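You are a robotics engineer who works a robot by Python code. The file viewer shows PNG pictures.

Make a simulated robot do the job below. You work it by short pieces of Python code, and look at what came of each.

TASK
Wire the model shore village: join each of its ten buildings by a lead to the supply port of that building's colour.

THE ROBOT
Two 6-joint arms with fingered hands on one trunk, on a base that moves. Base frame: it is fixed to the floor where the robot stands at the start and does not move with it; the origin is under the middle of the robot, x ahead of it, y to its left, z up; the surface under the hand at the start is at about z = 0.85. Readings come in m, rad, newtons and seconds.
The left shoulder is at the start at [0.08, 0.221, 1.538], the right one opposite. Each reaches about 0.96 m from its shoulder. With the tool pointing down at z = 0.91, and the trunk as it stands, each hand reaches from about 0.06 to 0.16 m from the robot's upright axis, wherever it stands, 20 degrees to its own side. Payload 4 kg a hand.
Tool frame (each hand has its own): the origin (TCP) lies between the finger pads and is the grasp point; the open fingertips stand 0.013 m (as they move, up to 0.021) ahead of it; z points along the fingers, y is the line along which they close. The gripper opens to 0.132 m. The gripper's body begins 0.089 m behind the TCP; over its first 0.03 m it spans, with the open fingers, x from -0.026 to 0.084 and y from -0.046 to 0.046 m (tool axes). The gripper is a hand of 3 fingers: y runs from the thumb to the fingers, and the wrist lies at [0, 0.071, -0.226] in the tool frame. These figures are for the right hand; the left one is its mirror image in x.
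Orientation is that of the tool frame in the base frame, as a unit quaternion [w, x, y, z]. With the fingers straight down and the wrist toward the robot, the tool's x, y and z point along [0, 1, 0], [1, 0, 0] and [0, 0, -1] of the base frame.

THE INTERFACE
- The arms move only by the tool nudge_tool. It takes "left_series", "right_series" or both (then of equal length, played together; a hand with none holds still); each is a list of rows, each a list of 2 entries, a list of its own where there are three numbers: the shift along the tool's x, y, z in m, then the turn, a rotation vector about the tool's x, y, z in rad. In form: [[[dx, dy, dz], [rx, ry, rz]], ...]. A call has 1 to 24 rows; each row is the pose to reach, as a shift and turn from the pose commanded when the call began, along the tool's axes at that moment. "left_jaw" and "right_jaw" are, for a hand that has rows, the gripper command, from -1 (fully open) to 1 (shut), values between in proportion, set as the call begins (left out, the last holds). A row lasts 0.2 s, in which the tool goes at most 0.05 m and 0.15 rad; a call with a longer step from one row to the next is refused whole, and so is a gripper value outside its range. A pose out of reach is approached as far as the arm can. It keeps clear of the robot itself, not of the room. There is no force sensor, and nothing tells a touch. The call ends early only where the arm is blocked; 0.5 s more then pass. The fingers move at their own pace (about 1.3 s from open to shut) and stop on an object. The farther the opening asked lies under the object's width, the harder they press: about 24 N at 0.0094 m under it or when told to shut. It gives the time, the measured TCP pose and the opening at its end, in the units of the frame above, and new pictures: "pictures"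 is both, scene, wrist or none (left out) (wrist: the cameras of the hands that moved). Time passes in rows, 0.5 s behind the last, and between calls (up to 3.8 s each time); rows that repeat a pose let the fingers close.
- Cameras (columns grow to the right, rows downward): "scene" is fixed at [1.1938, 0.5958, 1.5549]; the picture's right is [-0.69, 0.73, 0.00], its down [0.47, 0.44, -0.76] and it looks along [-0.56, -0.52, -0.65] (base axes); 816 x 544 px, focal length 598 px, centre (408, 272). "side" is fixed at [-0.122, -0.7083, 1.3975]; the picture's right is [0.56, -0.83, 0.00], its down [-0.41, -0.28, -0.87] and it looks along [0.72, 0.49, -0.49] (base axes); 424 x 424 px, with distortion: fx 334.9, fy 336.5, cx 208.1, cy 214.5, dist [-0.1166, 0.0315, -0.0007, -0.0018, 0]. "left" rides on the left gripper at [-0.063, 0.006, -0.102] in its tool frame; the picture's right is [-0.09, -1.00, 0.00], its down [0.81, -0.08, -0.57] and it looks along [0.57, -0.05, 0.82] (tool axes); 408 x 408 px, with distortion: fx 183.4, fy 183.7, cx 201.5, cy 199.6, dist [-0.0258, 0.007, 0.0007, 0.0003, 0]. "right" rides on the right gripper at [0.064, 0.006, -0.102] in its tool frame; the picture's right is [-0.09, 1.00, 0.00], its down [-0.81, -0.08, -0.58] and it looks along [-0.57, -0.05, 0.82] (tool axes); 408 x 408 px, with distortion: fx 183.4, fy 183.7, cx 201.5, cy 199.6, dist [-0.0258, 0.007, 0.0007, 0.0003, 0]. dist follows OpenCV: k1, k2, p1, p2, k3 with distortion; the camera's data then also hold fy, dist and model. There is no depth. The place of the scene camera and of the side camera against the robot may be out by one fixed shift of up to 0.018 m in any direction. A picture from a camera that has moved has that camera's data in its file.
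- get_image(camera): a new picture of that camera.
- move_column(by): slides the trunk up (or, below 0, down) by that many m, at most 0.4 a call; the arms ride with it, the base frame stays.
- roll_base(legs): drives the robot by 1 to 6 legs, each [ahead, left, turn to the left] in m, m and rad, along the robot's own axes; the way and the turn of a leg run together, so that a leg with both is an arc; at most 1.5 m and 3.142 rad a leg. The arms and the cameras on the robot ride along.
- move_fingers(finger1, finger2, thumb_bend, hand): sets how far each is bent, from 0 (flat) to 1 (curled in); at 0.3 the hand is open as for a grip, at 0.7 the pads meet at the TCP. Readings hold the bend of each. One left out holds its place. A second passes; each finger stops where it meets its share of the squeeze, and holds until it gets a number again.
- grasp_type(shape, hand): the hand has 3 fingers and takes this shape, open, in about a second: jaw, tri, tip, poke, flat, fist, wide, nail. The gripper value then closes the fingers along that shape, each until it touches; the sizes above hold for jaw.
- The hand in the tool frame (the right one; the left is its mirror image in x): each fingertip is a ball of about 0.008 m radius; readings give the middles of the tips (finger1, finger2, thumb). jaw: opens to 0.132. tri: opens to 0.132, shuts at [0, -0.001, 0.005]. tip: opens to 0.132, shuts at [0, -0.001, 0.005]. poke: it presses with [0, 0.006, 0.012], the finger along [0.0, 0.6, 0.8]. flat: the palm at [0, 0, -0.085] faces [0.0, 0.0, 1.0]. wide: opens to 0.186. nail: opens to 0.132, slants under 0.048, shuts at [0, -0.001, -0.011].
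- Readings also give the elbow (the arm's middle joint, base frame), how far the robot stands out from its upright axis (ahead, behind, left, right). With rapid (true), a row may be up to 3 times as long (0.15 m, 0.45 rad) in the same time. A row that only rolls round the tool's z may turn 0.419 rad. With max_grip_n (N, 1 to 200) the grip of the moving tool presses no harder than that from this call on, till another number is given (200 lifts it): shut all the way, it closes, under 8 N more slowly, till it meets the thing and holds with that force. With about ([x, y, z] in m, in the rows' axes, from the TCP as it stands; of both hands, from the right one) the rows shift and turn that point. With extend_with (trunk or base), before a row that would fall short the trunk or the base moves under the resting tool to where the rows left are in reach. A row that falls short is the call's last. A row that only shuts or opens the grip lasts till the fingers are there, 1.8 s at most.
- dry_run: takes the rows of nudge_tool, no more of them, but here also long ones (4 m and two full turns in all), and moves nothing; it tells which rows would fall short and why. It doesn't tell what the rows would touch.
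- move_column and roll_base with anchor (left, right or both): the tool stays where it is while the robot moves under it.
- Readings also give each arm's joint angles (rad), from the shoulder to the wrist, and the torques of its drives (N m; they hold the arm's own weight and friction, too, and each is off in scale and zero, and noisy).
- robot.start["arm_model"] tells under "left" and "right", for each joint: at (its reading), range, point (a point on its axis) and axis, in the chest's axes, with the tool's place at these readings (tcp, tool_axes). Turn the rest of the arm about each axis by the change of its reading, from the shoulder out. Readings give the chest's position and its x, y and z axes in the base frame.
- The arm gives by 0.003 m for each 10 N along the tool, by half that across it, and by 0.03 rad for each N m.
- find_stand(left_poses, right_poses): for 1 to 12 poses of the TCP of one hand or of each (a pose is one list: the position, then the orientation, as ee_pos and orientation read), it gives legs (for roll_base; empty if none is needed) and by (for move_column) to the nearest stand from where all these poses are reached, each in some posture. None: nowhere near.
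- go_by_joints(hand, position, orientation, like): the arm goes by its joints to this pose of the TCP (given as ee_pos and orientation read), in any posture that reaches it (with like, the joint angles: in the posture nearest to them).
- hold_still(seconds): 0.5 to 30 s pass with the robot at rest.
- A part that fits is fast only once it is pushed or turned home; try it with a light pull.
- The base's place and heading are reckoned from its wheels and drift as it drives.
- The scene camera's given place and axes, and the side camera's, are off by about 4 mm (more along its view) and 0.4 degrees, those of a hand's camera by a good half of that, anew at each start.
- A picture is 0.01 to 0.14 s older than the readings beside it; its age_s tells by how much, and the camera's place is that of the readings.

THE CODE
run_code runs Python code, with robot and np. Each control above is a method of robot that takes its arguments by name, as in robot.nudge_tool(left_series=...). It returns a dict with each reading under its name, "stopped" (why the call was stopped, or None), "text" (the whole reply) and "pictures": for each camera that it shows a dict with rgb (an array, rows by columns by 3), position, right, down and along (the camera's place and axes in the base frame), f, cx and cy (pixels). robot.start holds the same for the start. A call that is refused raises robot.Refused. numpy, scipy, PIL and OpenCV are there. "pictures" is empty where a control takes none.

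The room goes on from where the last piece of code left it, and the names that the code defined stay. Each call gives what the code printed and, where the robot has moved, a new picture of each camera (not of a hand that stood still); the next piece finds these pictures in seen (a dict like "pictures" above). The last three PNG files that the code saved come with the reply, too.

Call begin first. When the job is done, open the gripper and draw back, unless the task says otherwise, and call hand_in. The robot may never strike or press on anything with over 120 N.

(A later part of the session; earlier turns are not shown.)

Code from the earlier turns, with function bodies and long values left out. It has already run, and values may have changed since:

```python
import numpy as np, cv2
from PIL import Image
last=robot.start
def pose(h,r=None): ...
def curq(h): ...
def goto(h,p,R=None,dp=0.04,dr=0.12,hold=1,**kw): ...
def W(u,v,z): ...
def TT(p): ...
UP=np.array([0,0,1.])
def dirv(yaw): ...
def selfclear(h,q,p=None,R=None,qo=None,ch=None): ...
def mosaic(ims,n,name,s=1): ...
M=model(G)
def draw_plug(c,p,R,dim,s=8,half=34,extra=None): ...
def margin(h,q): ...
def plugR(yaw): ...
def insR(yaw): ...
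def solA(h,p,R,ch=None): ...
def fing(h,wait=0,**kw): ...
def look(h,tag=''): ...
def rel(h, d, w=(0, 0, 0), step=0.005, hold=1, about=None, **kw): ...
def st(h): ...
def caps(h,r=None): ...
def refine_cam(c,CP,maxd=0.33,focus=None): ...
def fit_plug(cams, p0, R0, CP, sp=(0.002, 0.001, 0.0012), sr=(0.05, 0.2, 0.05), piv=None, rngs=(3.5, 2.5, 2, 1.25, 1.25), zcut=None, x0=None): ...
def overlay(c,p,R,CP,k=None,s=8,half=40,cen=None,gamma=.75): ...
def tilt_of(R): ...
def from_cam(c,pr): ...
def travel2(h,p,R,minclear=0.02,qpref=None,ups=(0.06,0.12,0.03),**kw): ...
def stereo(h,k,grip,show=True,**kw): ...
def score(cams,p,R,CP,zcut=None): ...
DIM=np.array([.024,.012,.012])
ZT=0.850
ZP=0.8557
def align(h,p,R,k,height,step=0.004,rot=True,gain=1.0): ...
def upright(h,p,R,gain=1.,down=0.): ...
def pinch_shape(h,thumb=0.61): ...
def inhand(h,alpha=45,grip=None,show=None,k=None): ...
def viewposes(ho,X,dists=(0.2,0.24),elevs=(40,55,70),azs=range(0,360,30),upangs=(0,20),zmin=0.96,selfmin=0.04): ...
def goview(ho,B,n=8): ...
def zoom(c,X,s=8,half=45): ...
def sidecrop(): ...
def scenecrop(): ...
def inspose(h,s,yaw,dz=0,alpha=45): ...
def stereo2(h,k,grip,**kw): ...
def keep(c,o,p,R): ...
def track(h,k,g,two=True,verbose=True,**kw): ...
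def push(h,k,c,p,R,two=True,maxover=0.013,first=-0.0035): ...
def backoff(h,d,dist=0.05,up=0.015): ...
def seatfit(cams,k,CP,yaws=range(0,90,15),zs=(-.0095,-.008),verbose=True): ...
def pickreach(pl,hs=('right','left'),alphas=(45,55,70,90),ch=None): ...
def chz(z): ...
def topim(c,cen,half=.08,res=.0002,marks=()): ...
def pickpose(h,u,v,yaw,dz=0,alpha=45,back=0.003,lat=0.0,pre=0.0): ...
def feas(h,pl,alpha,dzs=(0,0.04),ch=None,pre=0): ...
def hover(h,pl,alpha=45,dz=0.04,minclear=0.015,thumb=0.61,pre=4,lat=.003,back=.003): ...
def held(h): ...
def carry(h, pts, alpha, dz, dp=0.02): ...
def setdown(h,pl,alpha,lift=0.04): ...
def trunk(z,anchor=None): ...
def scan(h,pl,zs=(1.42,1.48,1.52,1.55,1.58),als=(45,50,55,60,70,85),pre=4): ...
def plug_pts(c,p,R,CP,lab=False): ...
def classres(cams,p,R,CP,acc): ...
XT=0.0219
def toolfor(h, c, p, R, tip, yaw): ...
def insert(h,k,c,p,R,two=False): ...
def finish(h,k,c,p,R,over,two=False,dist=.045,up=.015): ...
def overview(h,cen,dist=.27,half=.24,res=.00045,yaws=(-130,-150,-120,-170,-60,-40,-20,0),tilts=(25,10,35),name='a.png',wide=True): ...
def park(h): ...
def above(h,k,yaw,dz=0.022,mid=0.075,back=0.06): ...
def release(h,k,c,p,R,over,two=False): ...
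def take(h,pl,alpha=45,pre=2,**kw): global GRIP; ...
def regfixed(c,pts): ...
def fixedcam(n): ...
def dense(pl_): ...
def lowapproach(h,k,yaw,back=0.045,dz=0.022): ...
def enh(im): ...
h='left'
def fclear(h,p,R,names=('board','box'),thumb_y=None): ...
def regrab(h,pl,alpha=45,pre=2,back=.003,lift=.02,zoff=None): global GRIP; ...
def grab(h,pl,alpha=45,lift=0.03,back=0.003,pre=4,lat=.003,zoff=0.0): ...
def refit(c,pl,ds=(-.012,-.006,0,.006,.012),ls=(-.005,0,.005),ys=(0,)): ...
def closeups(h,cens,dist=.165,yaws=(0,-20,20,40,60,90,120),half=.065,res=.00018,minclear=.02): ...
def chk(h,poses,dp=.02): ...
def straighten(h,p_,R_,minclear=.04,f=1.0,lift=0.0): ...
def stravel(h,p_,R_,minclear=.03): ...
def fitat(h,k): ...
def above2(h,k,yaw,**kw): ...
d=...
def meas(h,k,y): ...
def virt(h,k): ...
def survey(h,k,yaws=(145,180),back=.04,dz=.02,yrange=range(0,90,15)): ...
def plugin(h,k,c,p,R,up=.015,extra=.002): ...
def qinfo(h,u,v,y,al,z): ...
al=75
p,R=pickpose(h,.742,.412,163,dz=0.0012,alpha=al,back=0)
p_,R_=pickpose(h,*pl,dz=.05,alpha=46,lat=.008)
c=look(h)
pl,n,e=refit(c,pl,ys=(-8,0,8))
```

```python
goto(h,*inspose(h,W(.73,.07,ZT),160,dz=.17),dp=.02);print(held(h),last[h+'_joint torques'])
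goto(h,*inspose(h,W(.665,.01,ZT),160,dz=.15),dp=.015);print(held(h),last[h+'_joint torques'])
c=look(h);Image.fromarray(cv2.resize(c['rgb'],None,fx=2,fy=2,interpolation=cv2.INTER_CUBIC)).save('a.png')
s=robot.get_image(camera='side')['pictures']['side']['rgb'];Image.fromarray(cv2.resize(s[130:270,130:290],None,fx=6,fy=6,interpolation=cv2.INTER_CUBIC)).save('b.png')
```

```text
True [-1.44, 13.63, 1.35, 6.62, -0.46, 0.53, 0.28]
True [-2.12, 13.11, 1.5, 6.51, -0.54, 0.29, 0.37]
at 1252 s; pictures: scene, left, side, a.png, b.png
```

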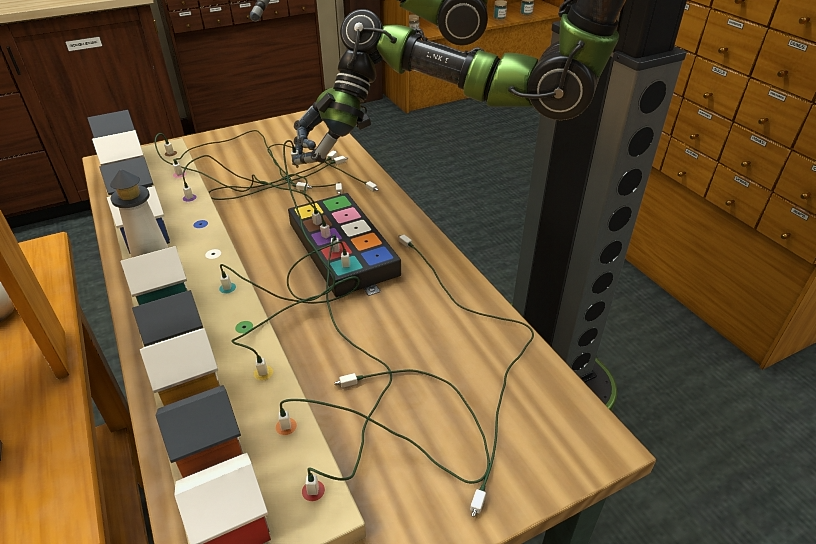

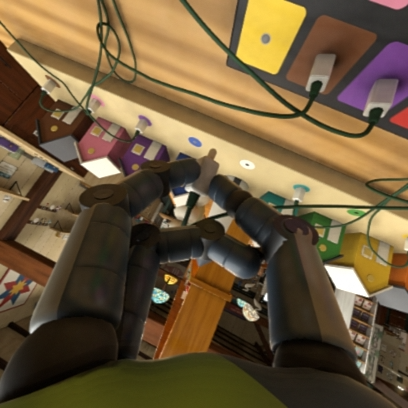

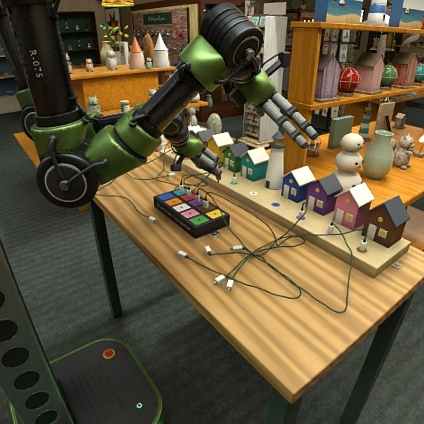

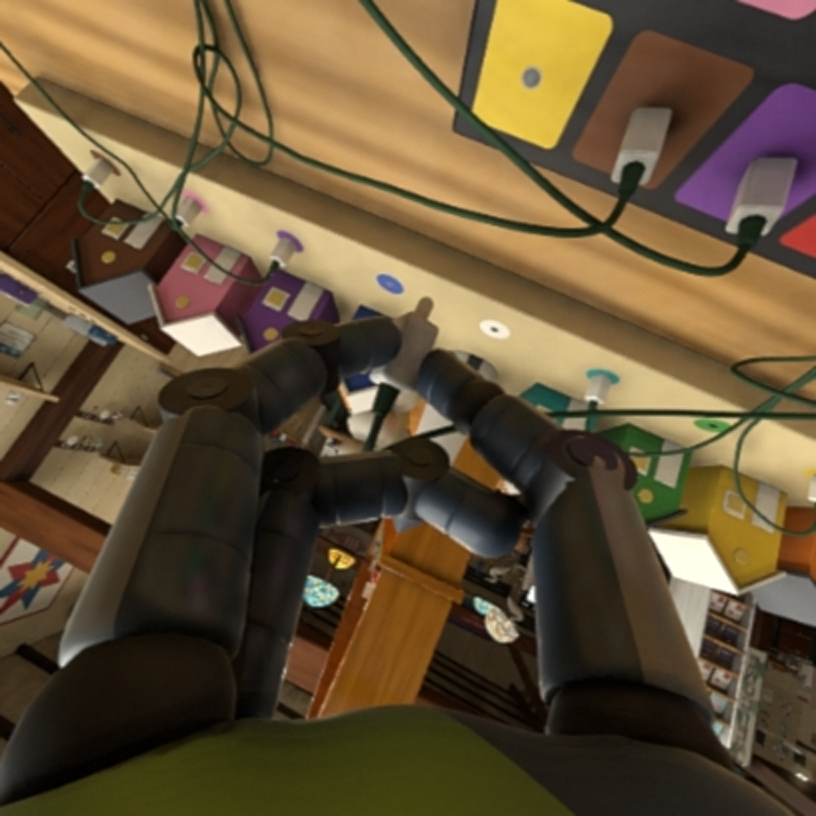

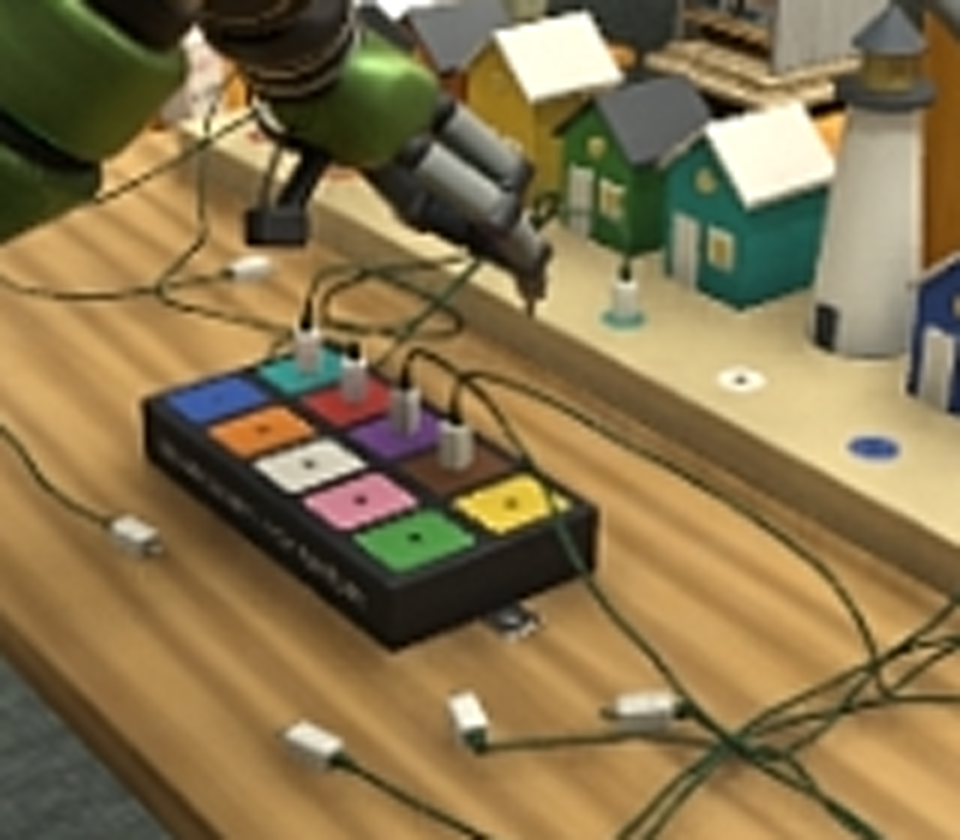

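```python
def plugclear(h,k,yaw,others,dz=0.0,thumb_y=-.016,f1=None):
    p,R=inspose(h,M[k],yaw,dz=dz);tp,tR=pose(h);r=dict(last);T=[list(t) for t in last[h+'_fingertips']];T[2][1]=thumb_y
    T[0][1]=.022 if f1 is None else f1;r[h+'_fingertips']=T;out={}
    for o in others:
        best=9
        for j,(a,b,rr) in enumerate(caps(h,r)):
            X=np.array([p+R@(tR.T@(a+(b-a)*t-tp)) for t in np.linspace(0,1,10)])-M[o]
            for z1,rad in((.024,.0085),(.037,.004)):
                dd=(np.hypot(np.hypot(X[:,0],X[:,1]),np.maximum(X[:,2]-z1,0))-rr-rad).min();best=min(best,dd)
        out[o]=round(float(best)*1000,1)
    return out
for y in (150,160,170,180,190):
    p_,R_=inspose(h,M['Pyellow'],y);q=solA(h,p_,R_);print(y,plugclear(h,'Pyellow',y,['Pbrown']),round(margin(h,q),2),selfclear(h,q))
```

```text
150 {'Pbrown': -8.6} 0.73 0.173
160 {'Pbrown': -2.6} 0.6 0.158
170 {'Pbrown': 3.3} 0.48 0.146
180 {'Pbrown': 8.2} 0.39 0.139
190 {'Pbrown': 13.2} 0.31 0.123
at 1252 s; pictures: none, as the robot has not moved
```

```python
k='Pyellow';yaw=185
goto(h,*inspose(h,M[k]+dirv(yaw)*.035,yaw,dz=.07),dp=.015)
goto(h,*inspose(h,M[k]+dirv(yaw)*.035,yaw,dz=.019),dp=.012)
goto(h,*inspose(h,M[k]+dirv(yaw)*.004,yaw,dz=.019),dp=.008);print(held(h))
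c,p,R,inf=fitat(h,k)
```

```text
True
inhand [ 0.001  -0.0008 -0.0017 -0.0537 -0.0941  0.0106] score 0.76 [96] tilt [-2.294  -3.1992]
tip [ 1.2954 -2.6636  9.4801] from pick fit [ 1.8458 -3.2396 10.622 ] [ 3.1011 -2.6765]
at 1256 s; pictures: scene, left, side, a.png
```

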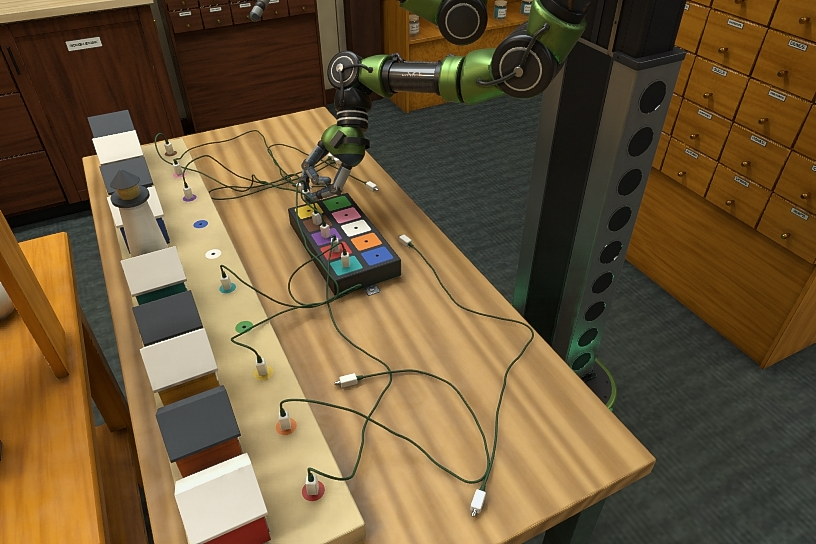

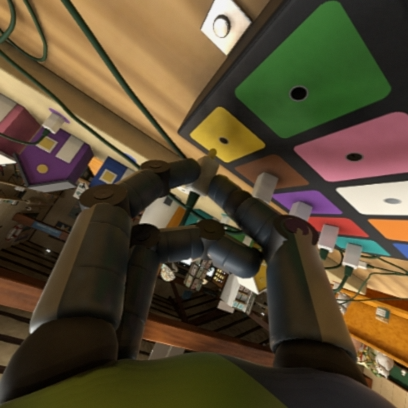

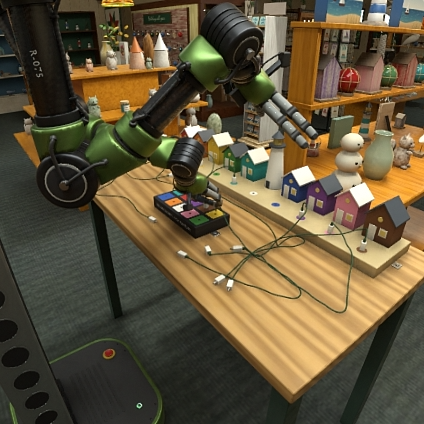

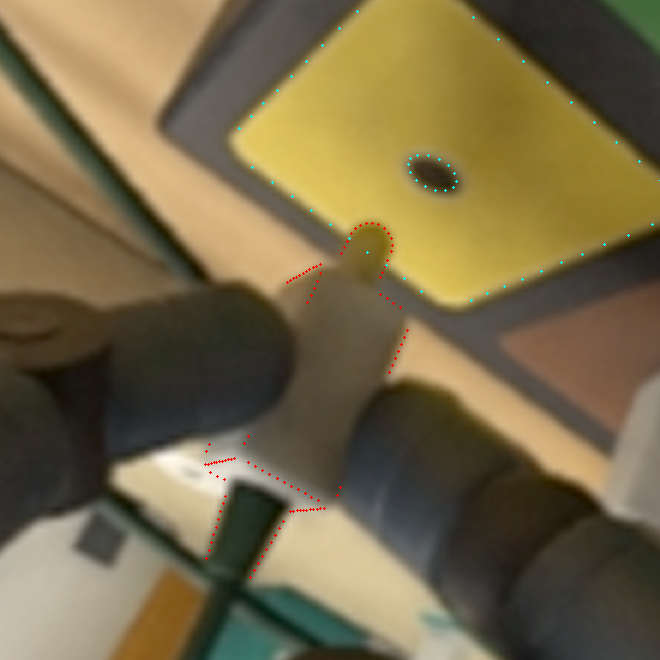

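```python
ok,c,p,R,over=plugin(h,k,c,p,R,up=.008)
```

```text
tip [-0.42 -0.    6.94] tilt [ 0.1 -0.2] dx [-0.1  0.   0.  -0.6 -0.2  0.1] rms 0.30 tq [14.85  6.41 -0.69 -0.19]
tip [-0.46  0.47  1.74] tilt [-0.4 -0.3] dx [-0.1  0.1  0.1 -0.7 -0.5  0.2] rms 0.33 tq [15.45  6.03 -0.76 -0.07]
tip [ 2.12  0.96 -1.98] tilt [3.9 0.5] dx [-0.1 -0.  -0.2  1.2  4.2 -0.8] rms 0.34 tq [14.43  5.02 -0.24  0.09]
tip [ 2.4   1.03 -3.4 ] tilt [2.5 0.9] dx [-0.3 -0.  -0.   0.6 -1.4 -0.3] rms 0.28 tq [14.24  4.69  0.05  0.24]
tip [ 2.51  1.12 -5.25] tilt [2.  1.5] dx [-0.3  0.2 -0.1  0.2 -0.5 -0.7] rms 0.32 tq [12.87  3.64  0.43  0.46]
tip [ 2.41  1.1  -6.13] tilt [-0.1  1.8] dx [-0.4  0.4 -0.1 -0.3 -2.2 -0.4] rms 0.34 tq [10.92  2.86  0.69  0.5 ]
tip [ 2.85  1.23 -9.77] tilt [1.9 1.5] dx [-0.2  0.1  0.  -0.6  2.   0.3] rms 0.31 tq [12.16  3.11  0.48  0.36]
seated 5.7
tip [  2.45   0.93 -10.04] tilt [1.  0.5] dx [-0.3  0.3  0.  -0.2 -1.   0.9] rms 0.29 tq [10.55  1.89  1.15  0.38]
Pyellow tip [-0.    0.04 -9.61] tilt [0.3 0.2] score 0.71 [-9.6, -9.6, -8.4, -8.2]
[0.6536 0.009  0.9109] f1 [ 0.6592 -0.0154  0.907 ] [-0.0114  0.022   0.0052] [-1.46 15.9   5.68 -0.73 -0.09  0.35]
Pyellow tip [ 0.29 -0.03 -9.6 ] tilt [2.2 0. ] score 0.84 [-9.6, -10.1, -9.6, -9.5]
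at 1268 s; pictures: scene, left, side, a.png, b.png
```

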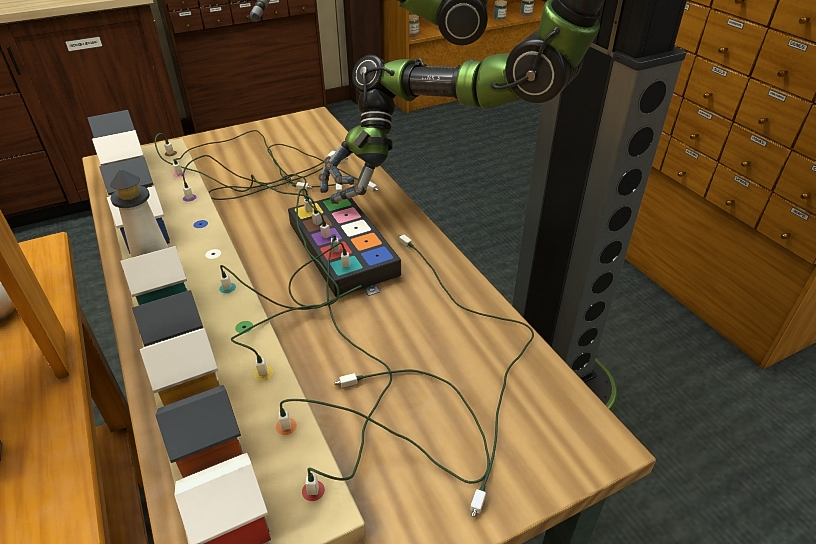

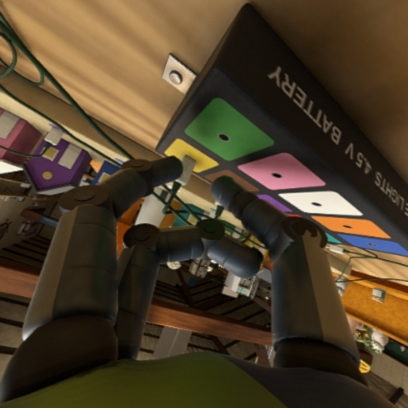

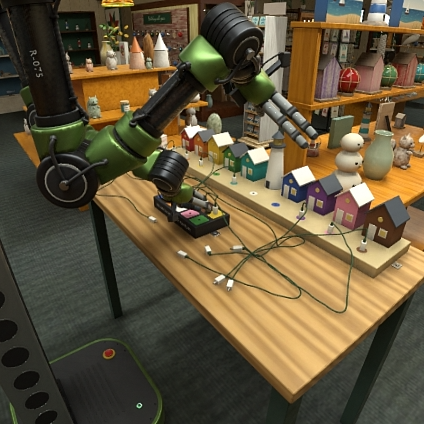

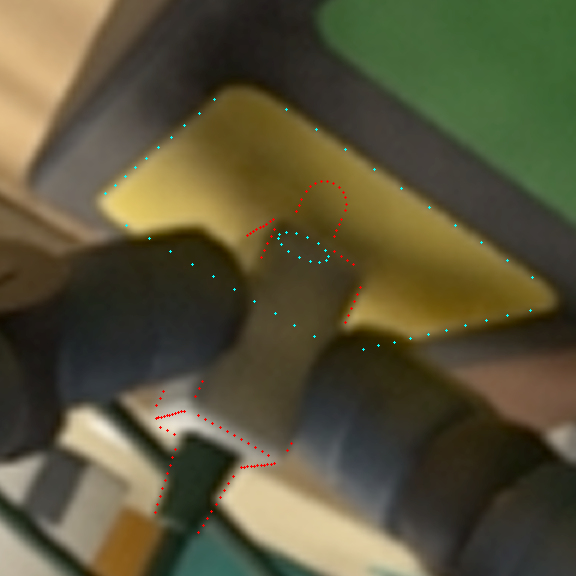

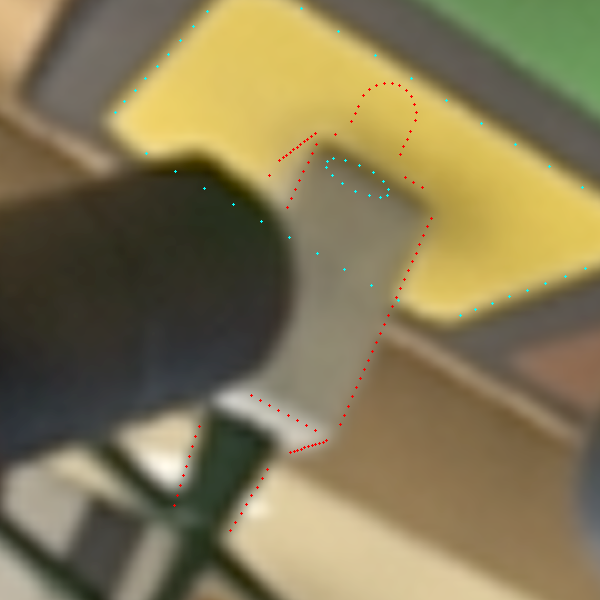

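```python
_plug_pts=globals().get('_plug_pts',plug_pts)
def plug_pts(c,p,R,CP,*a,**kw): return _plug_pts(c,p,R,c.get('CP',CP),*a,**kw)
def snap(h):
    c=look(h);c=dict(c);c['CP']=caps(h);return c
def stereo_seat(views,k,maxd=.21,show=True):
    cams=[]
    for c in views:
        dd=M[k]+UP*.012-c['position'];L=np.linalg.norm(dd)
        if L<maxd and dd@c['along']/L>.72:
            c2=dict(refine_cam(c,c['CP'],focus=k)[0]);c2['CP']=c['CP'];cams.append(c2)
    res=[]
    for y in range(0,90,15):
        for z in(-.0095,-.008):
            p,R,inf=fit_plug(cams,M[k]+UP*(XT+z),insR(y),[],sp=(.003,.0004,.0004),sr=(.2,.04,.04),piv=np.array([.014,0,0]),zcut=M[k][2],rngs=(2,1.25,1.25))
            res.append((score(cams,p,R,[],M[k][2]),p,R))
    res.sort(key=lambda a:-a[0]);s,p,R=res[0]
    print('%-8s views %d tip'%(k,len(cams)),(TT(p+R[:,0]*XT-M[k])*1000).round(2),'tilt',tilt_of(R).round(1),'score %.2f'%s,[round(float((a[1]+a[2][:,0]*XT-M[k])[2]*1000),1) for a in res[:4]])
    return [overlay(c,p,R,c['CP'],k,6,26,cen=p) for c in cams]
rel(h,d*.015+UP*.02,step=.012);fing(h,finger1=.5,thumb_bend=.5)
VP=[]
for v_,y in[(.0,185),(.05,180),(.10,175),(.15,170),(.20,160),(.235,145)]:
    p_,R_=inspose(h,W(.595,v_,M['Pyellow'][2]),y,dz=.025);goto(h,p_,R_,dp=.015,hold=2);VP.append(snap(h))
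ims=[]
for k in ['Pyellow','Pbrown','Ppurple','Pred','Pteal']: ims+=(stereo_seat(VP,k)+[np.zeros((312,312,3),np.uint8)]*4)[:4]
mosaic(ims,4,'a.png')
```

```text
Pyellow  views 3 tip [ 0.85  0.09 -9.83] tilt [ 1.1 -0.3] score 0.77 [-9.8, -9.8, -9.8, -9.7]
Pbrown   views 4 tip [ 0.19 -0.2  -9.59] tilt [-0.4 -1.7] score 0.76 [-9.6, -9.6, -8.6, -8.6]
Ppurple  views 3 tip [ 0.98  0.04 -9.29] tilt [-0.4  1. ] score 0.72 [-9.3, -9.3, -8.1, -8.1]
Pred     views 3 tip [ 1.09 -0.12 -9.49] tilt [1.3 0.3] score 0.73 [-9.5, -9.5, -9.5, -9.5]
Pteal    views 3 tip [ 0.83 -0.19 -9.62] tilt [1.1 0.3] score 0.82 [-9.6, -9.6, -9.6, -9.6]
at 1277 s; pictures: scene, left, side, a.png
```

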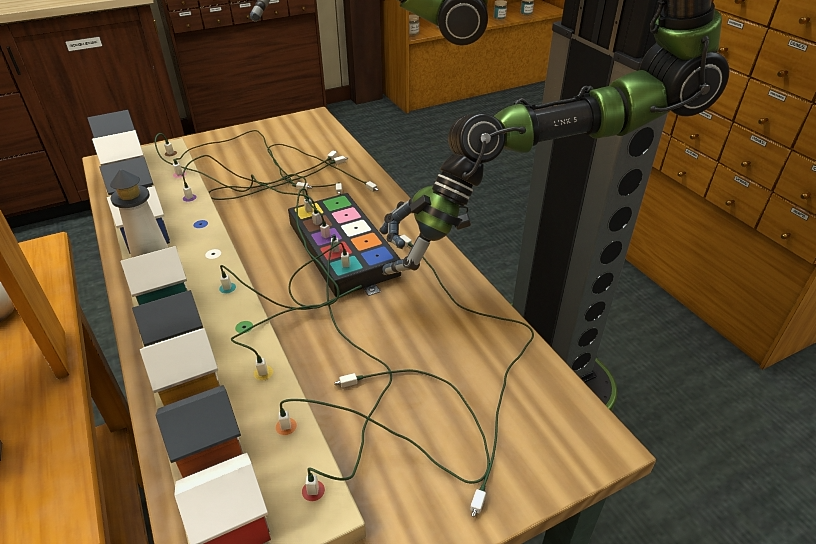

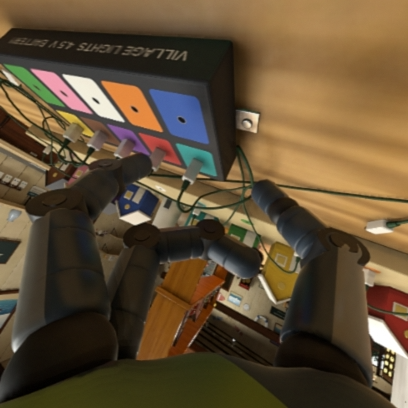

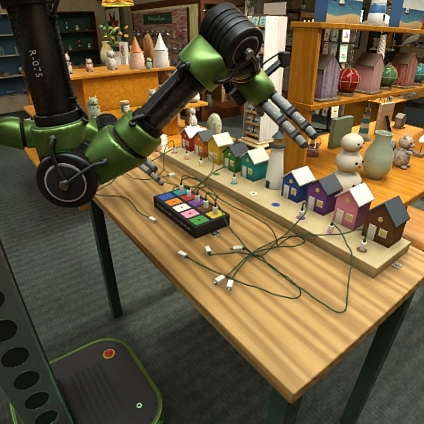

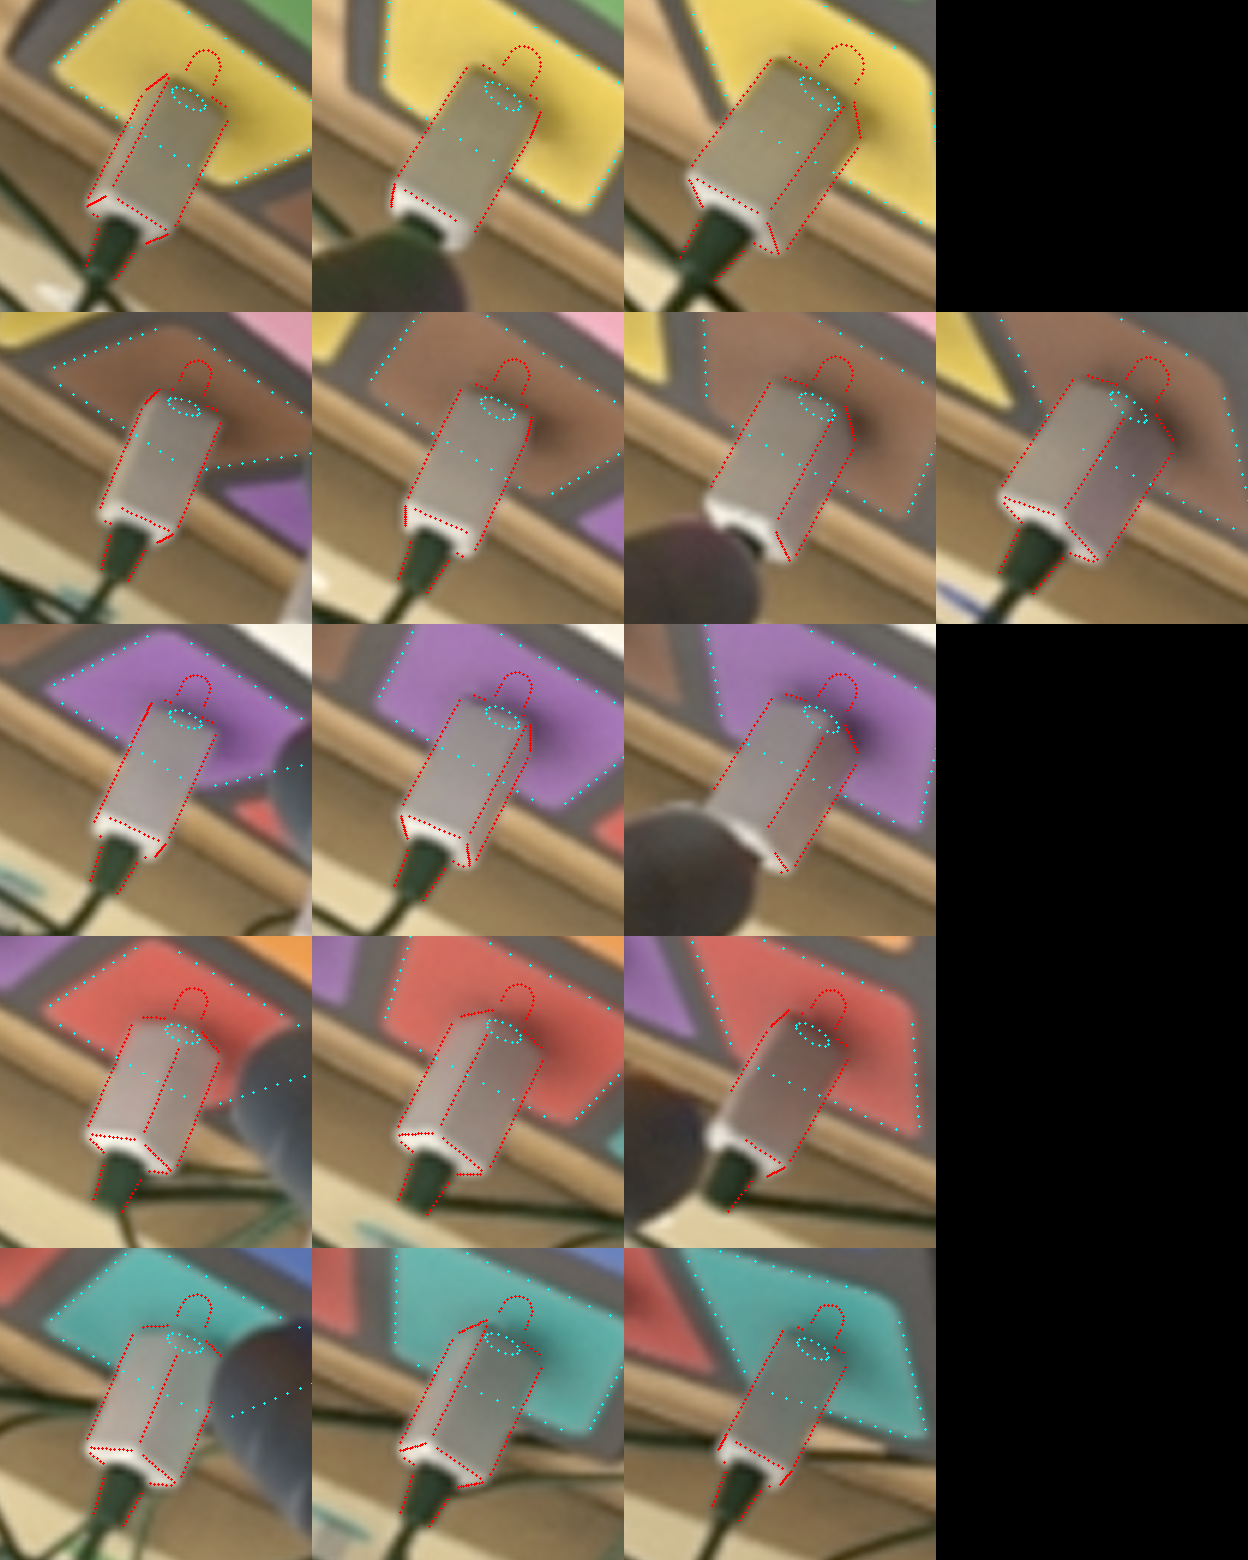

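```python
rel(h,UP*.08+W(.02,.10,0),step=.03);pinch_shape(h,.61)
pl=(.6706,.6657,41);scan(h,pl,zs=(1.44,1.5,1.55),als=(45,48,52),pre=2)
p_,R_=pickpose(h,*pl,dz=.10,alpha=46);travel2(h,p_,R_,minclear=.05,qpref=solA(h,p_,R_));trunk(1.5,h)
p_,R_=pickpose(h,*pl,dz=.05,alpha=46,lat=.008);goto(h,p_,R_,dp=.02);c=look(h);pl,n,e=refit(c,pl,ys=(-8,0,8));print(pl,n,e)
take(h,pl,alpha=45)
```

```text
1.44 [0.95, 0.94, 0.93]
1.5 [1.09, 1.09, 1.1]
1.55 [0.95, 0.98, 1.01]
[ 0.67    0.6641 41.2349] 38 0.18784020820727812
hover fit [ 0.6692  0.6636 41.2067] 31 0.11
near fit [ 0.6698  0.6639 40.6218] 38 0.14
last move [ 2.7 -3.1 -2.8] cam-tcp [ 0.7  0.1 -0.8]
grip [-0.012, 0.0137, 0.0066] [-0.0002, -0.0075, 0.0056] 0.0094
inhand [-0.0008 -0.0006 -0.0019  0.0156 -0.0398 -0.0487] score 0.83 [100] tilt [46.8196 32.9506]
at 1301 s; pictures: scene, right, left, side, c.png
```

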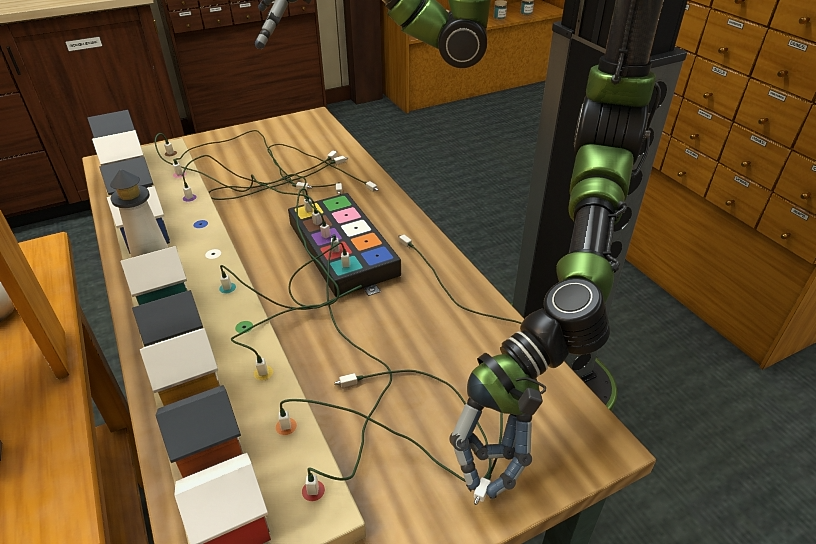

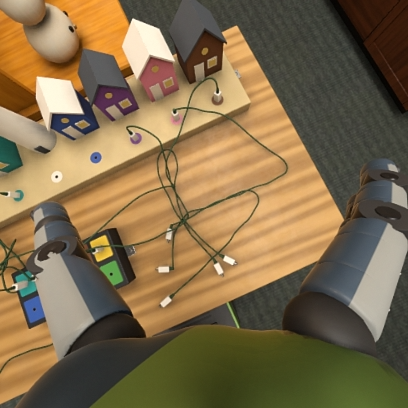

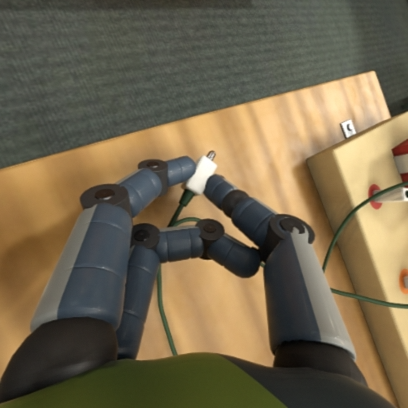

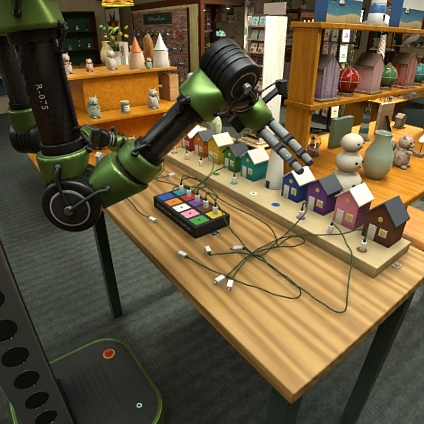

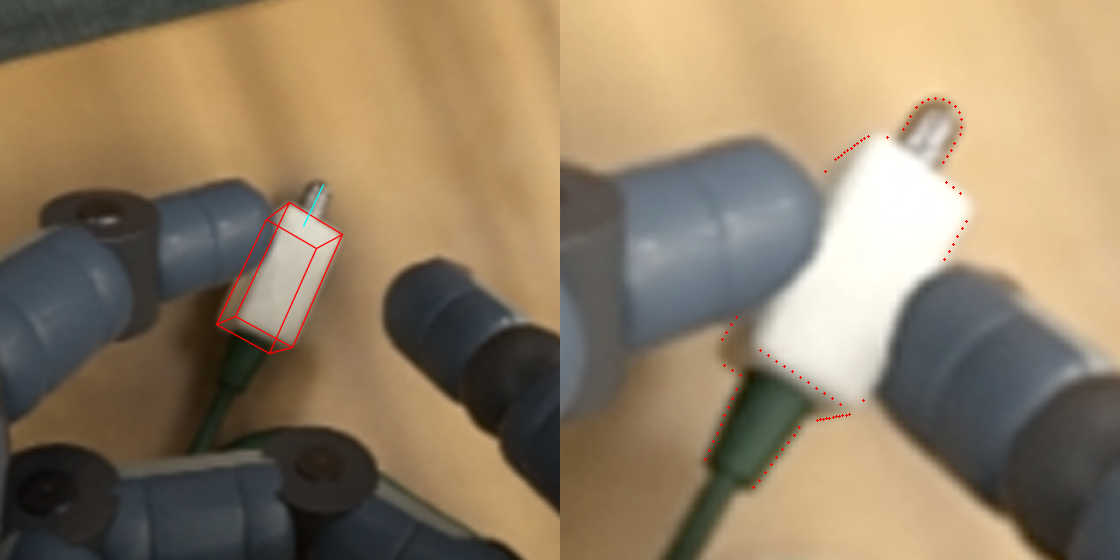

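```python
carry(h,[(.63,.56,38,.14),(.62,.44,30,.20)],45,.1)
stravel(h,*inspose(h,W(.68,.32,ZT),165,dz=.21));print(curq(h),held(h))
goto(h,*inspose(h,W(.80,.265,ZT),165,dz=.15),dp=.025)
c=look(h);Image.fromarray(cv2.resize(c['rgb'],None,fx=2,fy=2,interpolation=cv2.INTER_CUBIC)).save('a.png')
```

```text
Traceback (most recent call last):
  File "code169", line 1, in <module>
    carry(h,[(.63,.56,38,.14),(.62,.44,30,.20)],45,.1)
    ~~~~~^^^^^^^^^^^^^^^^^^^^^^^^^^^^^^^^^^^^^^^^^^^^^
  File "code63", line 38, in carry
    if i['margin']<.03 or i['err']>2e-3 or i['jump']>.6 or i['self']<.015: raise RuntimeError(str(i))
                                                                           ^^^^^^^^^^^^^^^^^^^^^^^^^^
RuntimeError: {'margin': np.float64(-0.096), 'jump': 0.084, 'err': 0.0, 'q': array([ 0.3126, -0.4422,  0.    ,  2.2653,  0.5931, -0.7257,  1.7803]), 'clear': (0.0417, 'table', 2), 'self': 0.249}
at 1301 s; pictures: none, as the robot has not moved
```

```python
carry(h,[(.67,.57,40,.15)],45,.1)
stravel(h,*inspose(h,W(.68,.38,ZT),165,dz=.23));print(curq(h),held(h))
goto(h,*inspose(h,W(.80,.265,ZT),165,dz=.15),dp=.025)
c=look(h);Image.fromarray(cv2.resize(c['rgb'],None,fx=2,fy=2,interpolation=cv2.INTER_CUBIC)).save('a.png')
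```

```text
[ 0.154 -0.089  0.     2.262 -0.344 -1.567 -1.389] True
at 1314 s; pictures: scene, left, side, a.png
```

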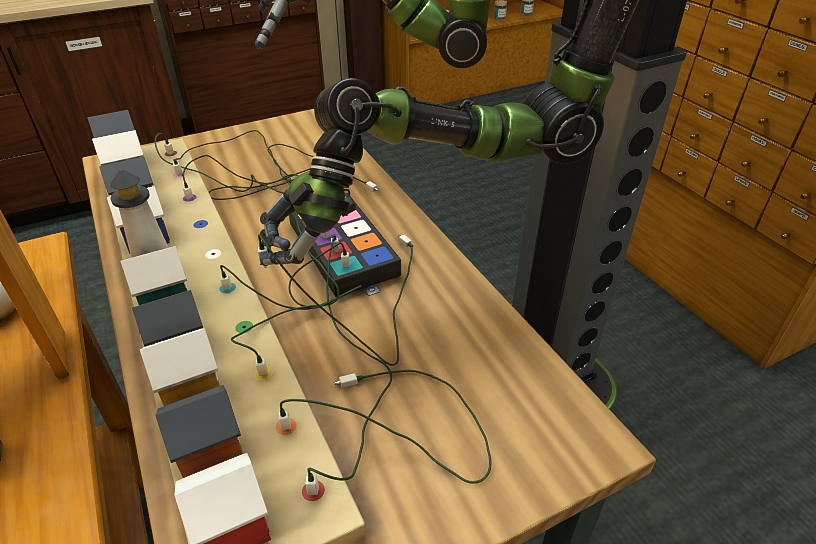

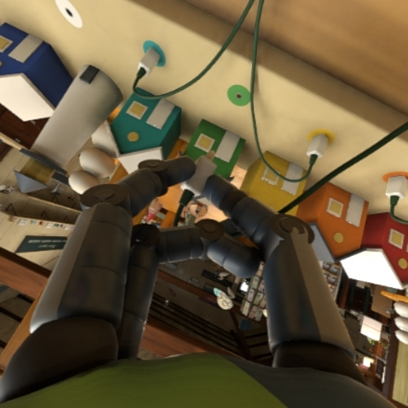

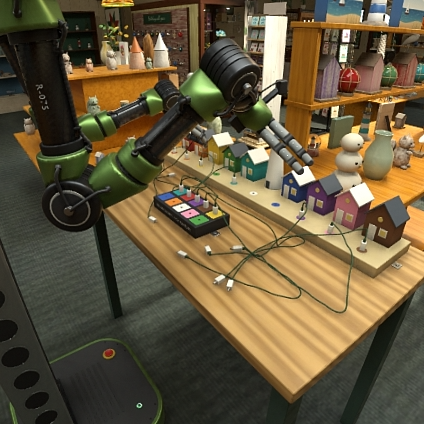

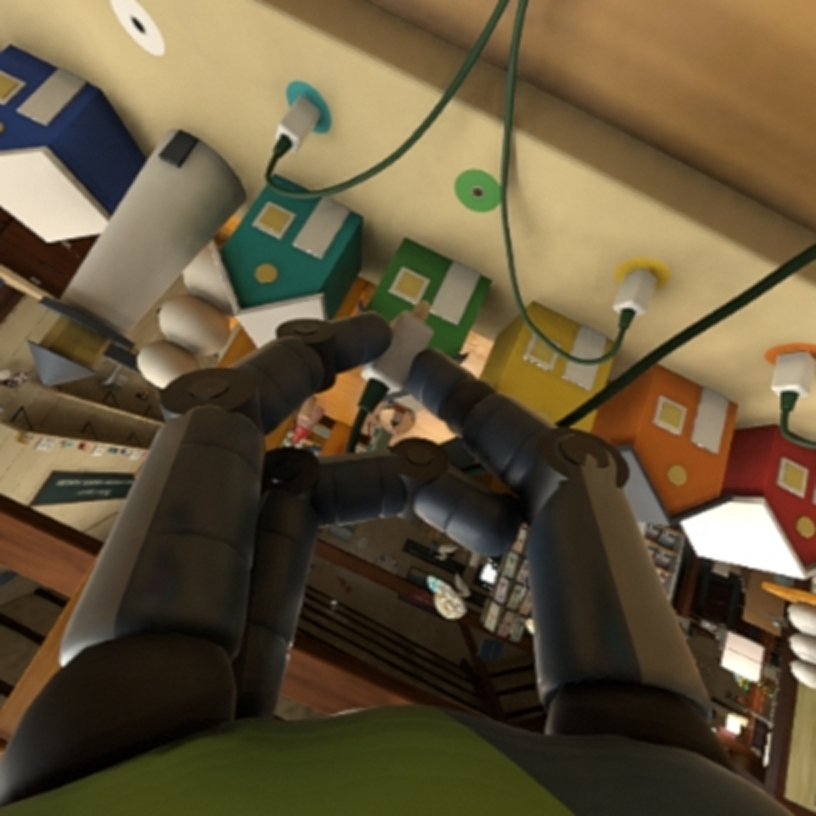

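```python
k='Bgreen';yaw=170
goto(h,*inspose(h,M[k]+W(-.005,-.003,0),yaw,dz=.07),dp=.015)
goto(h,*inspose(h,M[k]+W(-.003,.002,0),yaw,dz=.02),dp=.01);print(held(h))
c,p,R,inf=fitat(h,k)
```

```text
True
inhand [-0.      0.0003  0.0004 -0.0141  0.042   0.0015] score 0.80 [82] tilt [0.8413 3.1881]
tip [ 2.7136 -1.078  12.2336] from pick fit [ 2.1356 -0.6682 12.1247] [-1.5044  3.7404]
at 1317 s; pictures: scene, left, side, a.png
```

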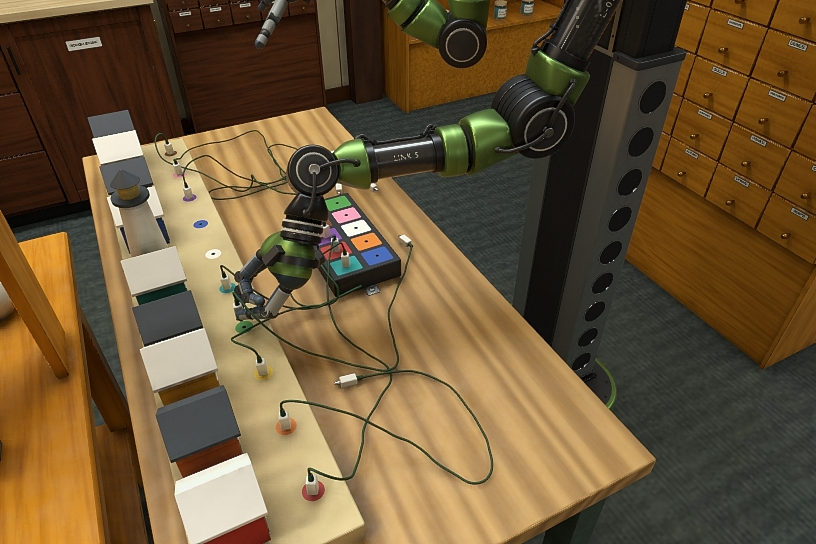

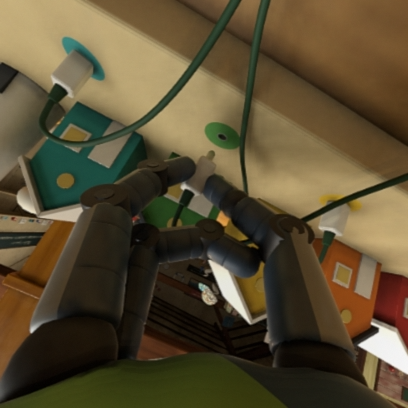

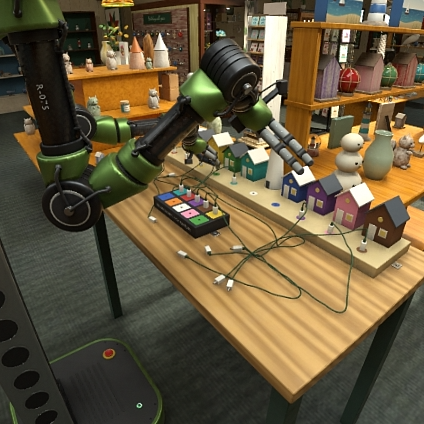

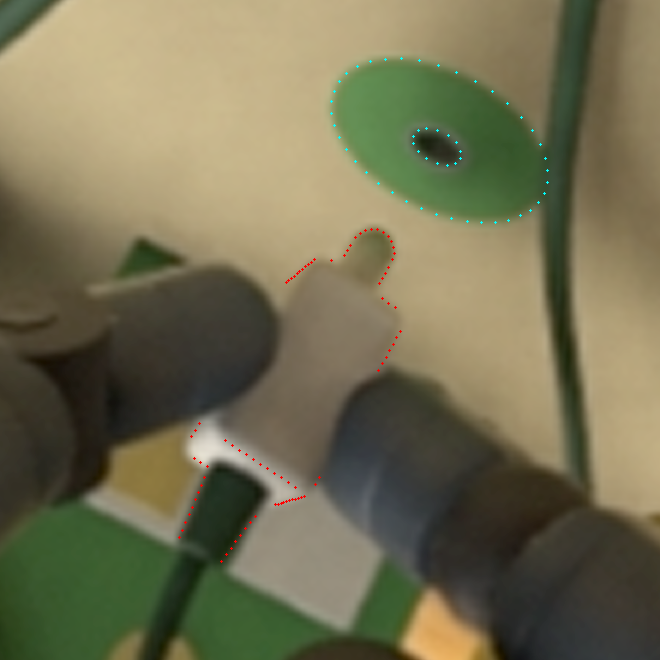

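```python
ok,c,p,R,over=plugin(h,k,c,p,R)
```

```text
tip [-0.09  0.08  6.45] tilt [0.4 0.5] dx [-0.1  0.1  0.1 -0.3  0.1 -0.2] rms 0.32 tq [15.95  6.93 -0.37  0.55]
tip [0.33 0.31 1.72] tilt [0.7 0.5] dx [-0.   0.   0.1 -0.3  0.2 -0.1] rms 0.33 tq [15.95  6.73 -0.45  0.55]
tip [ 1.82 -0.09 -2.  ] tilt [4.5 1.3] dx [-0.7  0.4 -0.1  0.   3.7 -1.5] rms 0.26 tq [14.35  5.19 -0.18  0.27]
tip [ 1.47 -0.07 -3.65] tilt [2.5 2.6] dx [-0.3  0.4 -0.  -0.8 -2.2 -0.9] rms 0.32 tq [13.79  4.75 -0.24  0.18]
tip [ 1.46 -0.09 -4.45] tilt [1.2 1.8] dx [-0.6  0.6  0.   0.2 -1.3  0.9] rms 0.31 tq [13.    3.89 -0.28 -0.12]
tip [ 1.54  0.02 -5.31] tilt [-0.1  3.1] dx [-1.1  0.7 -0.  -0.  -1.5 -1.1] rms 0.25 tq [11.23  2.33 -0.24 -0.3 ]
tip [ 1.1  -0.19 -9.27] tilt [-0.6  1.7] dx [-0.6  0.5  0.1  0.9 -0.2  1.5] rms 0.37 tq [11.58  3.81 -0.31 -0.19]
seated 6.2
tip [ 1.08 -0.49 -9.39] tilt [0.2 0.4] dx [-0.3  0.1  0.   0.1  0.9  1. ] rms 0.35 tq [10.58  2.03 -0.34 -0.29]
Bgreen tip [-0.02 -0.35 -9.45] tilt [-0.4  0.1] score 0.73 [-9.4, -9.4, -9.4, -9.0]
[0.8515 0.2692 0.9041] f1 [0.8501 0.2457 0.9022] [-0.0111  0.0202  0.0051] [-1.32 15.41  6.87 -0.43  0.36  0.29]
Bgreen tip [-1.74  1.33 -8.85] tilt [-12.1   1.6] score 0.70 [-8.8, -7.0, -8.2, -10.1]
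at 1328 s; pictures: scene, left, side, a.png, b.png
```

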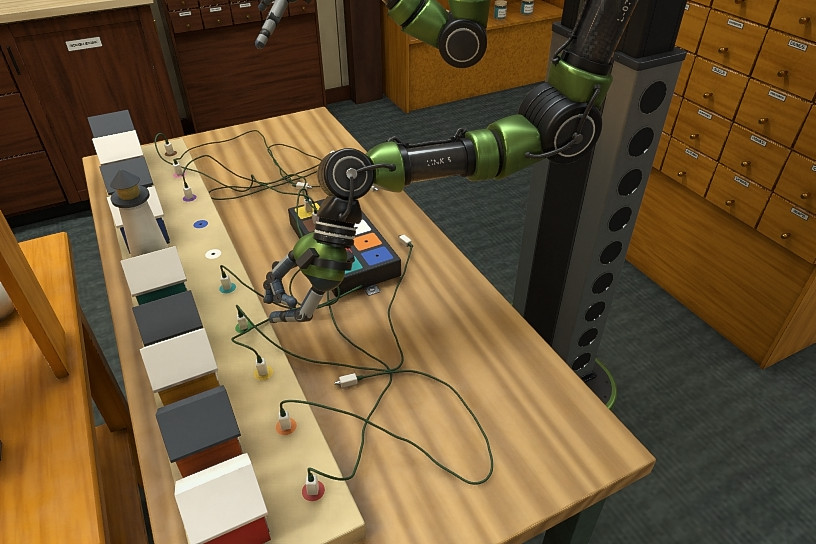

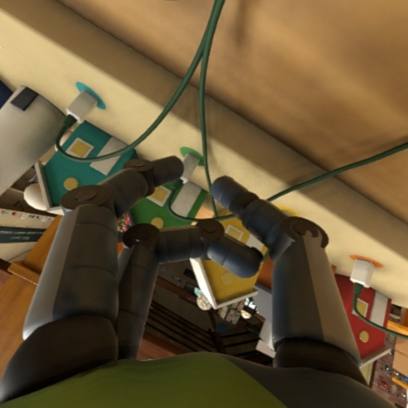

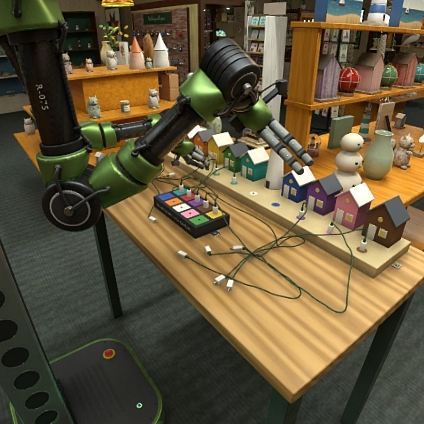

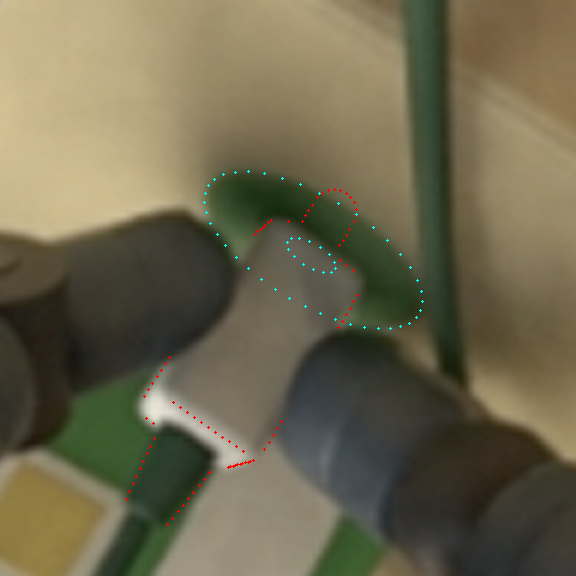

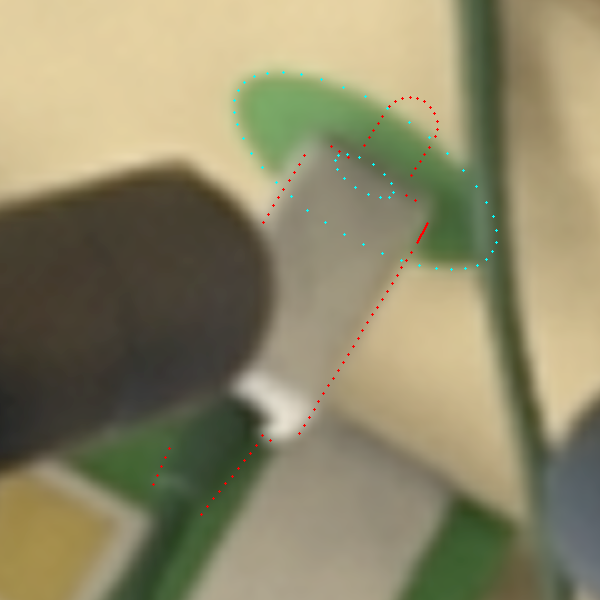

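```python
rel(h,d*.01+UP*.04,step=.015);rel(h,UP*.08+W(-.04,.0,0),step=.03);trunk(1.57)
c,f=overview(h,(.57,.17),dist=.25,half=.2,res=.0004,yaws=(-130,-150,-120,-170,-100,40,60))
```

```text
[[  0.5105   0.138  -79.5847]
 [  0.7496   0.4112 -11.4997]]
at 1337 s; pictures: scene, right, left, side, a.png
```

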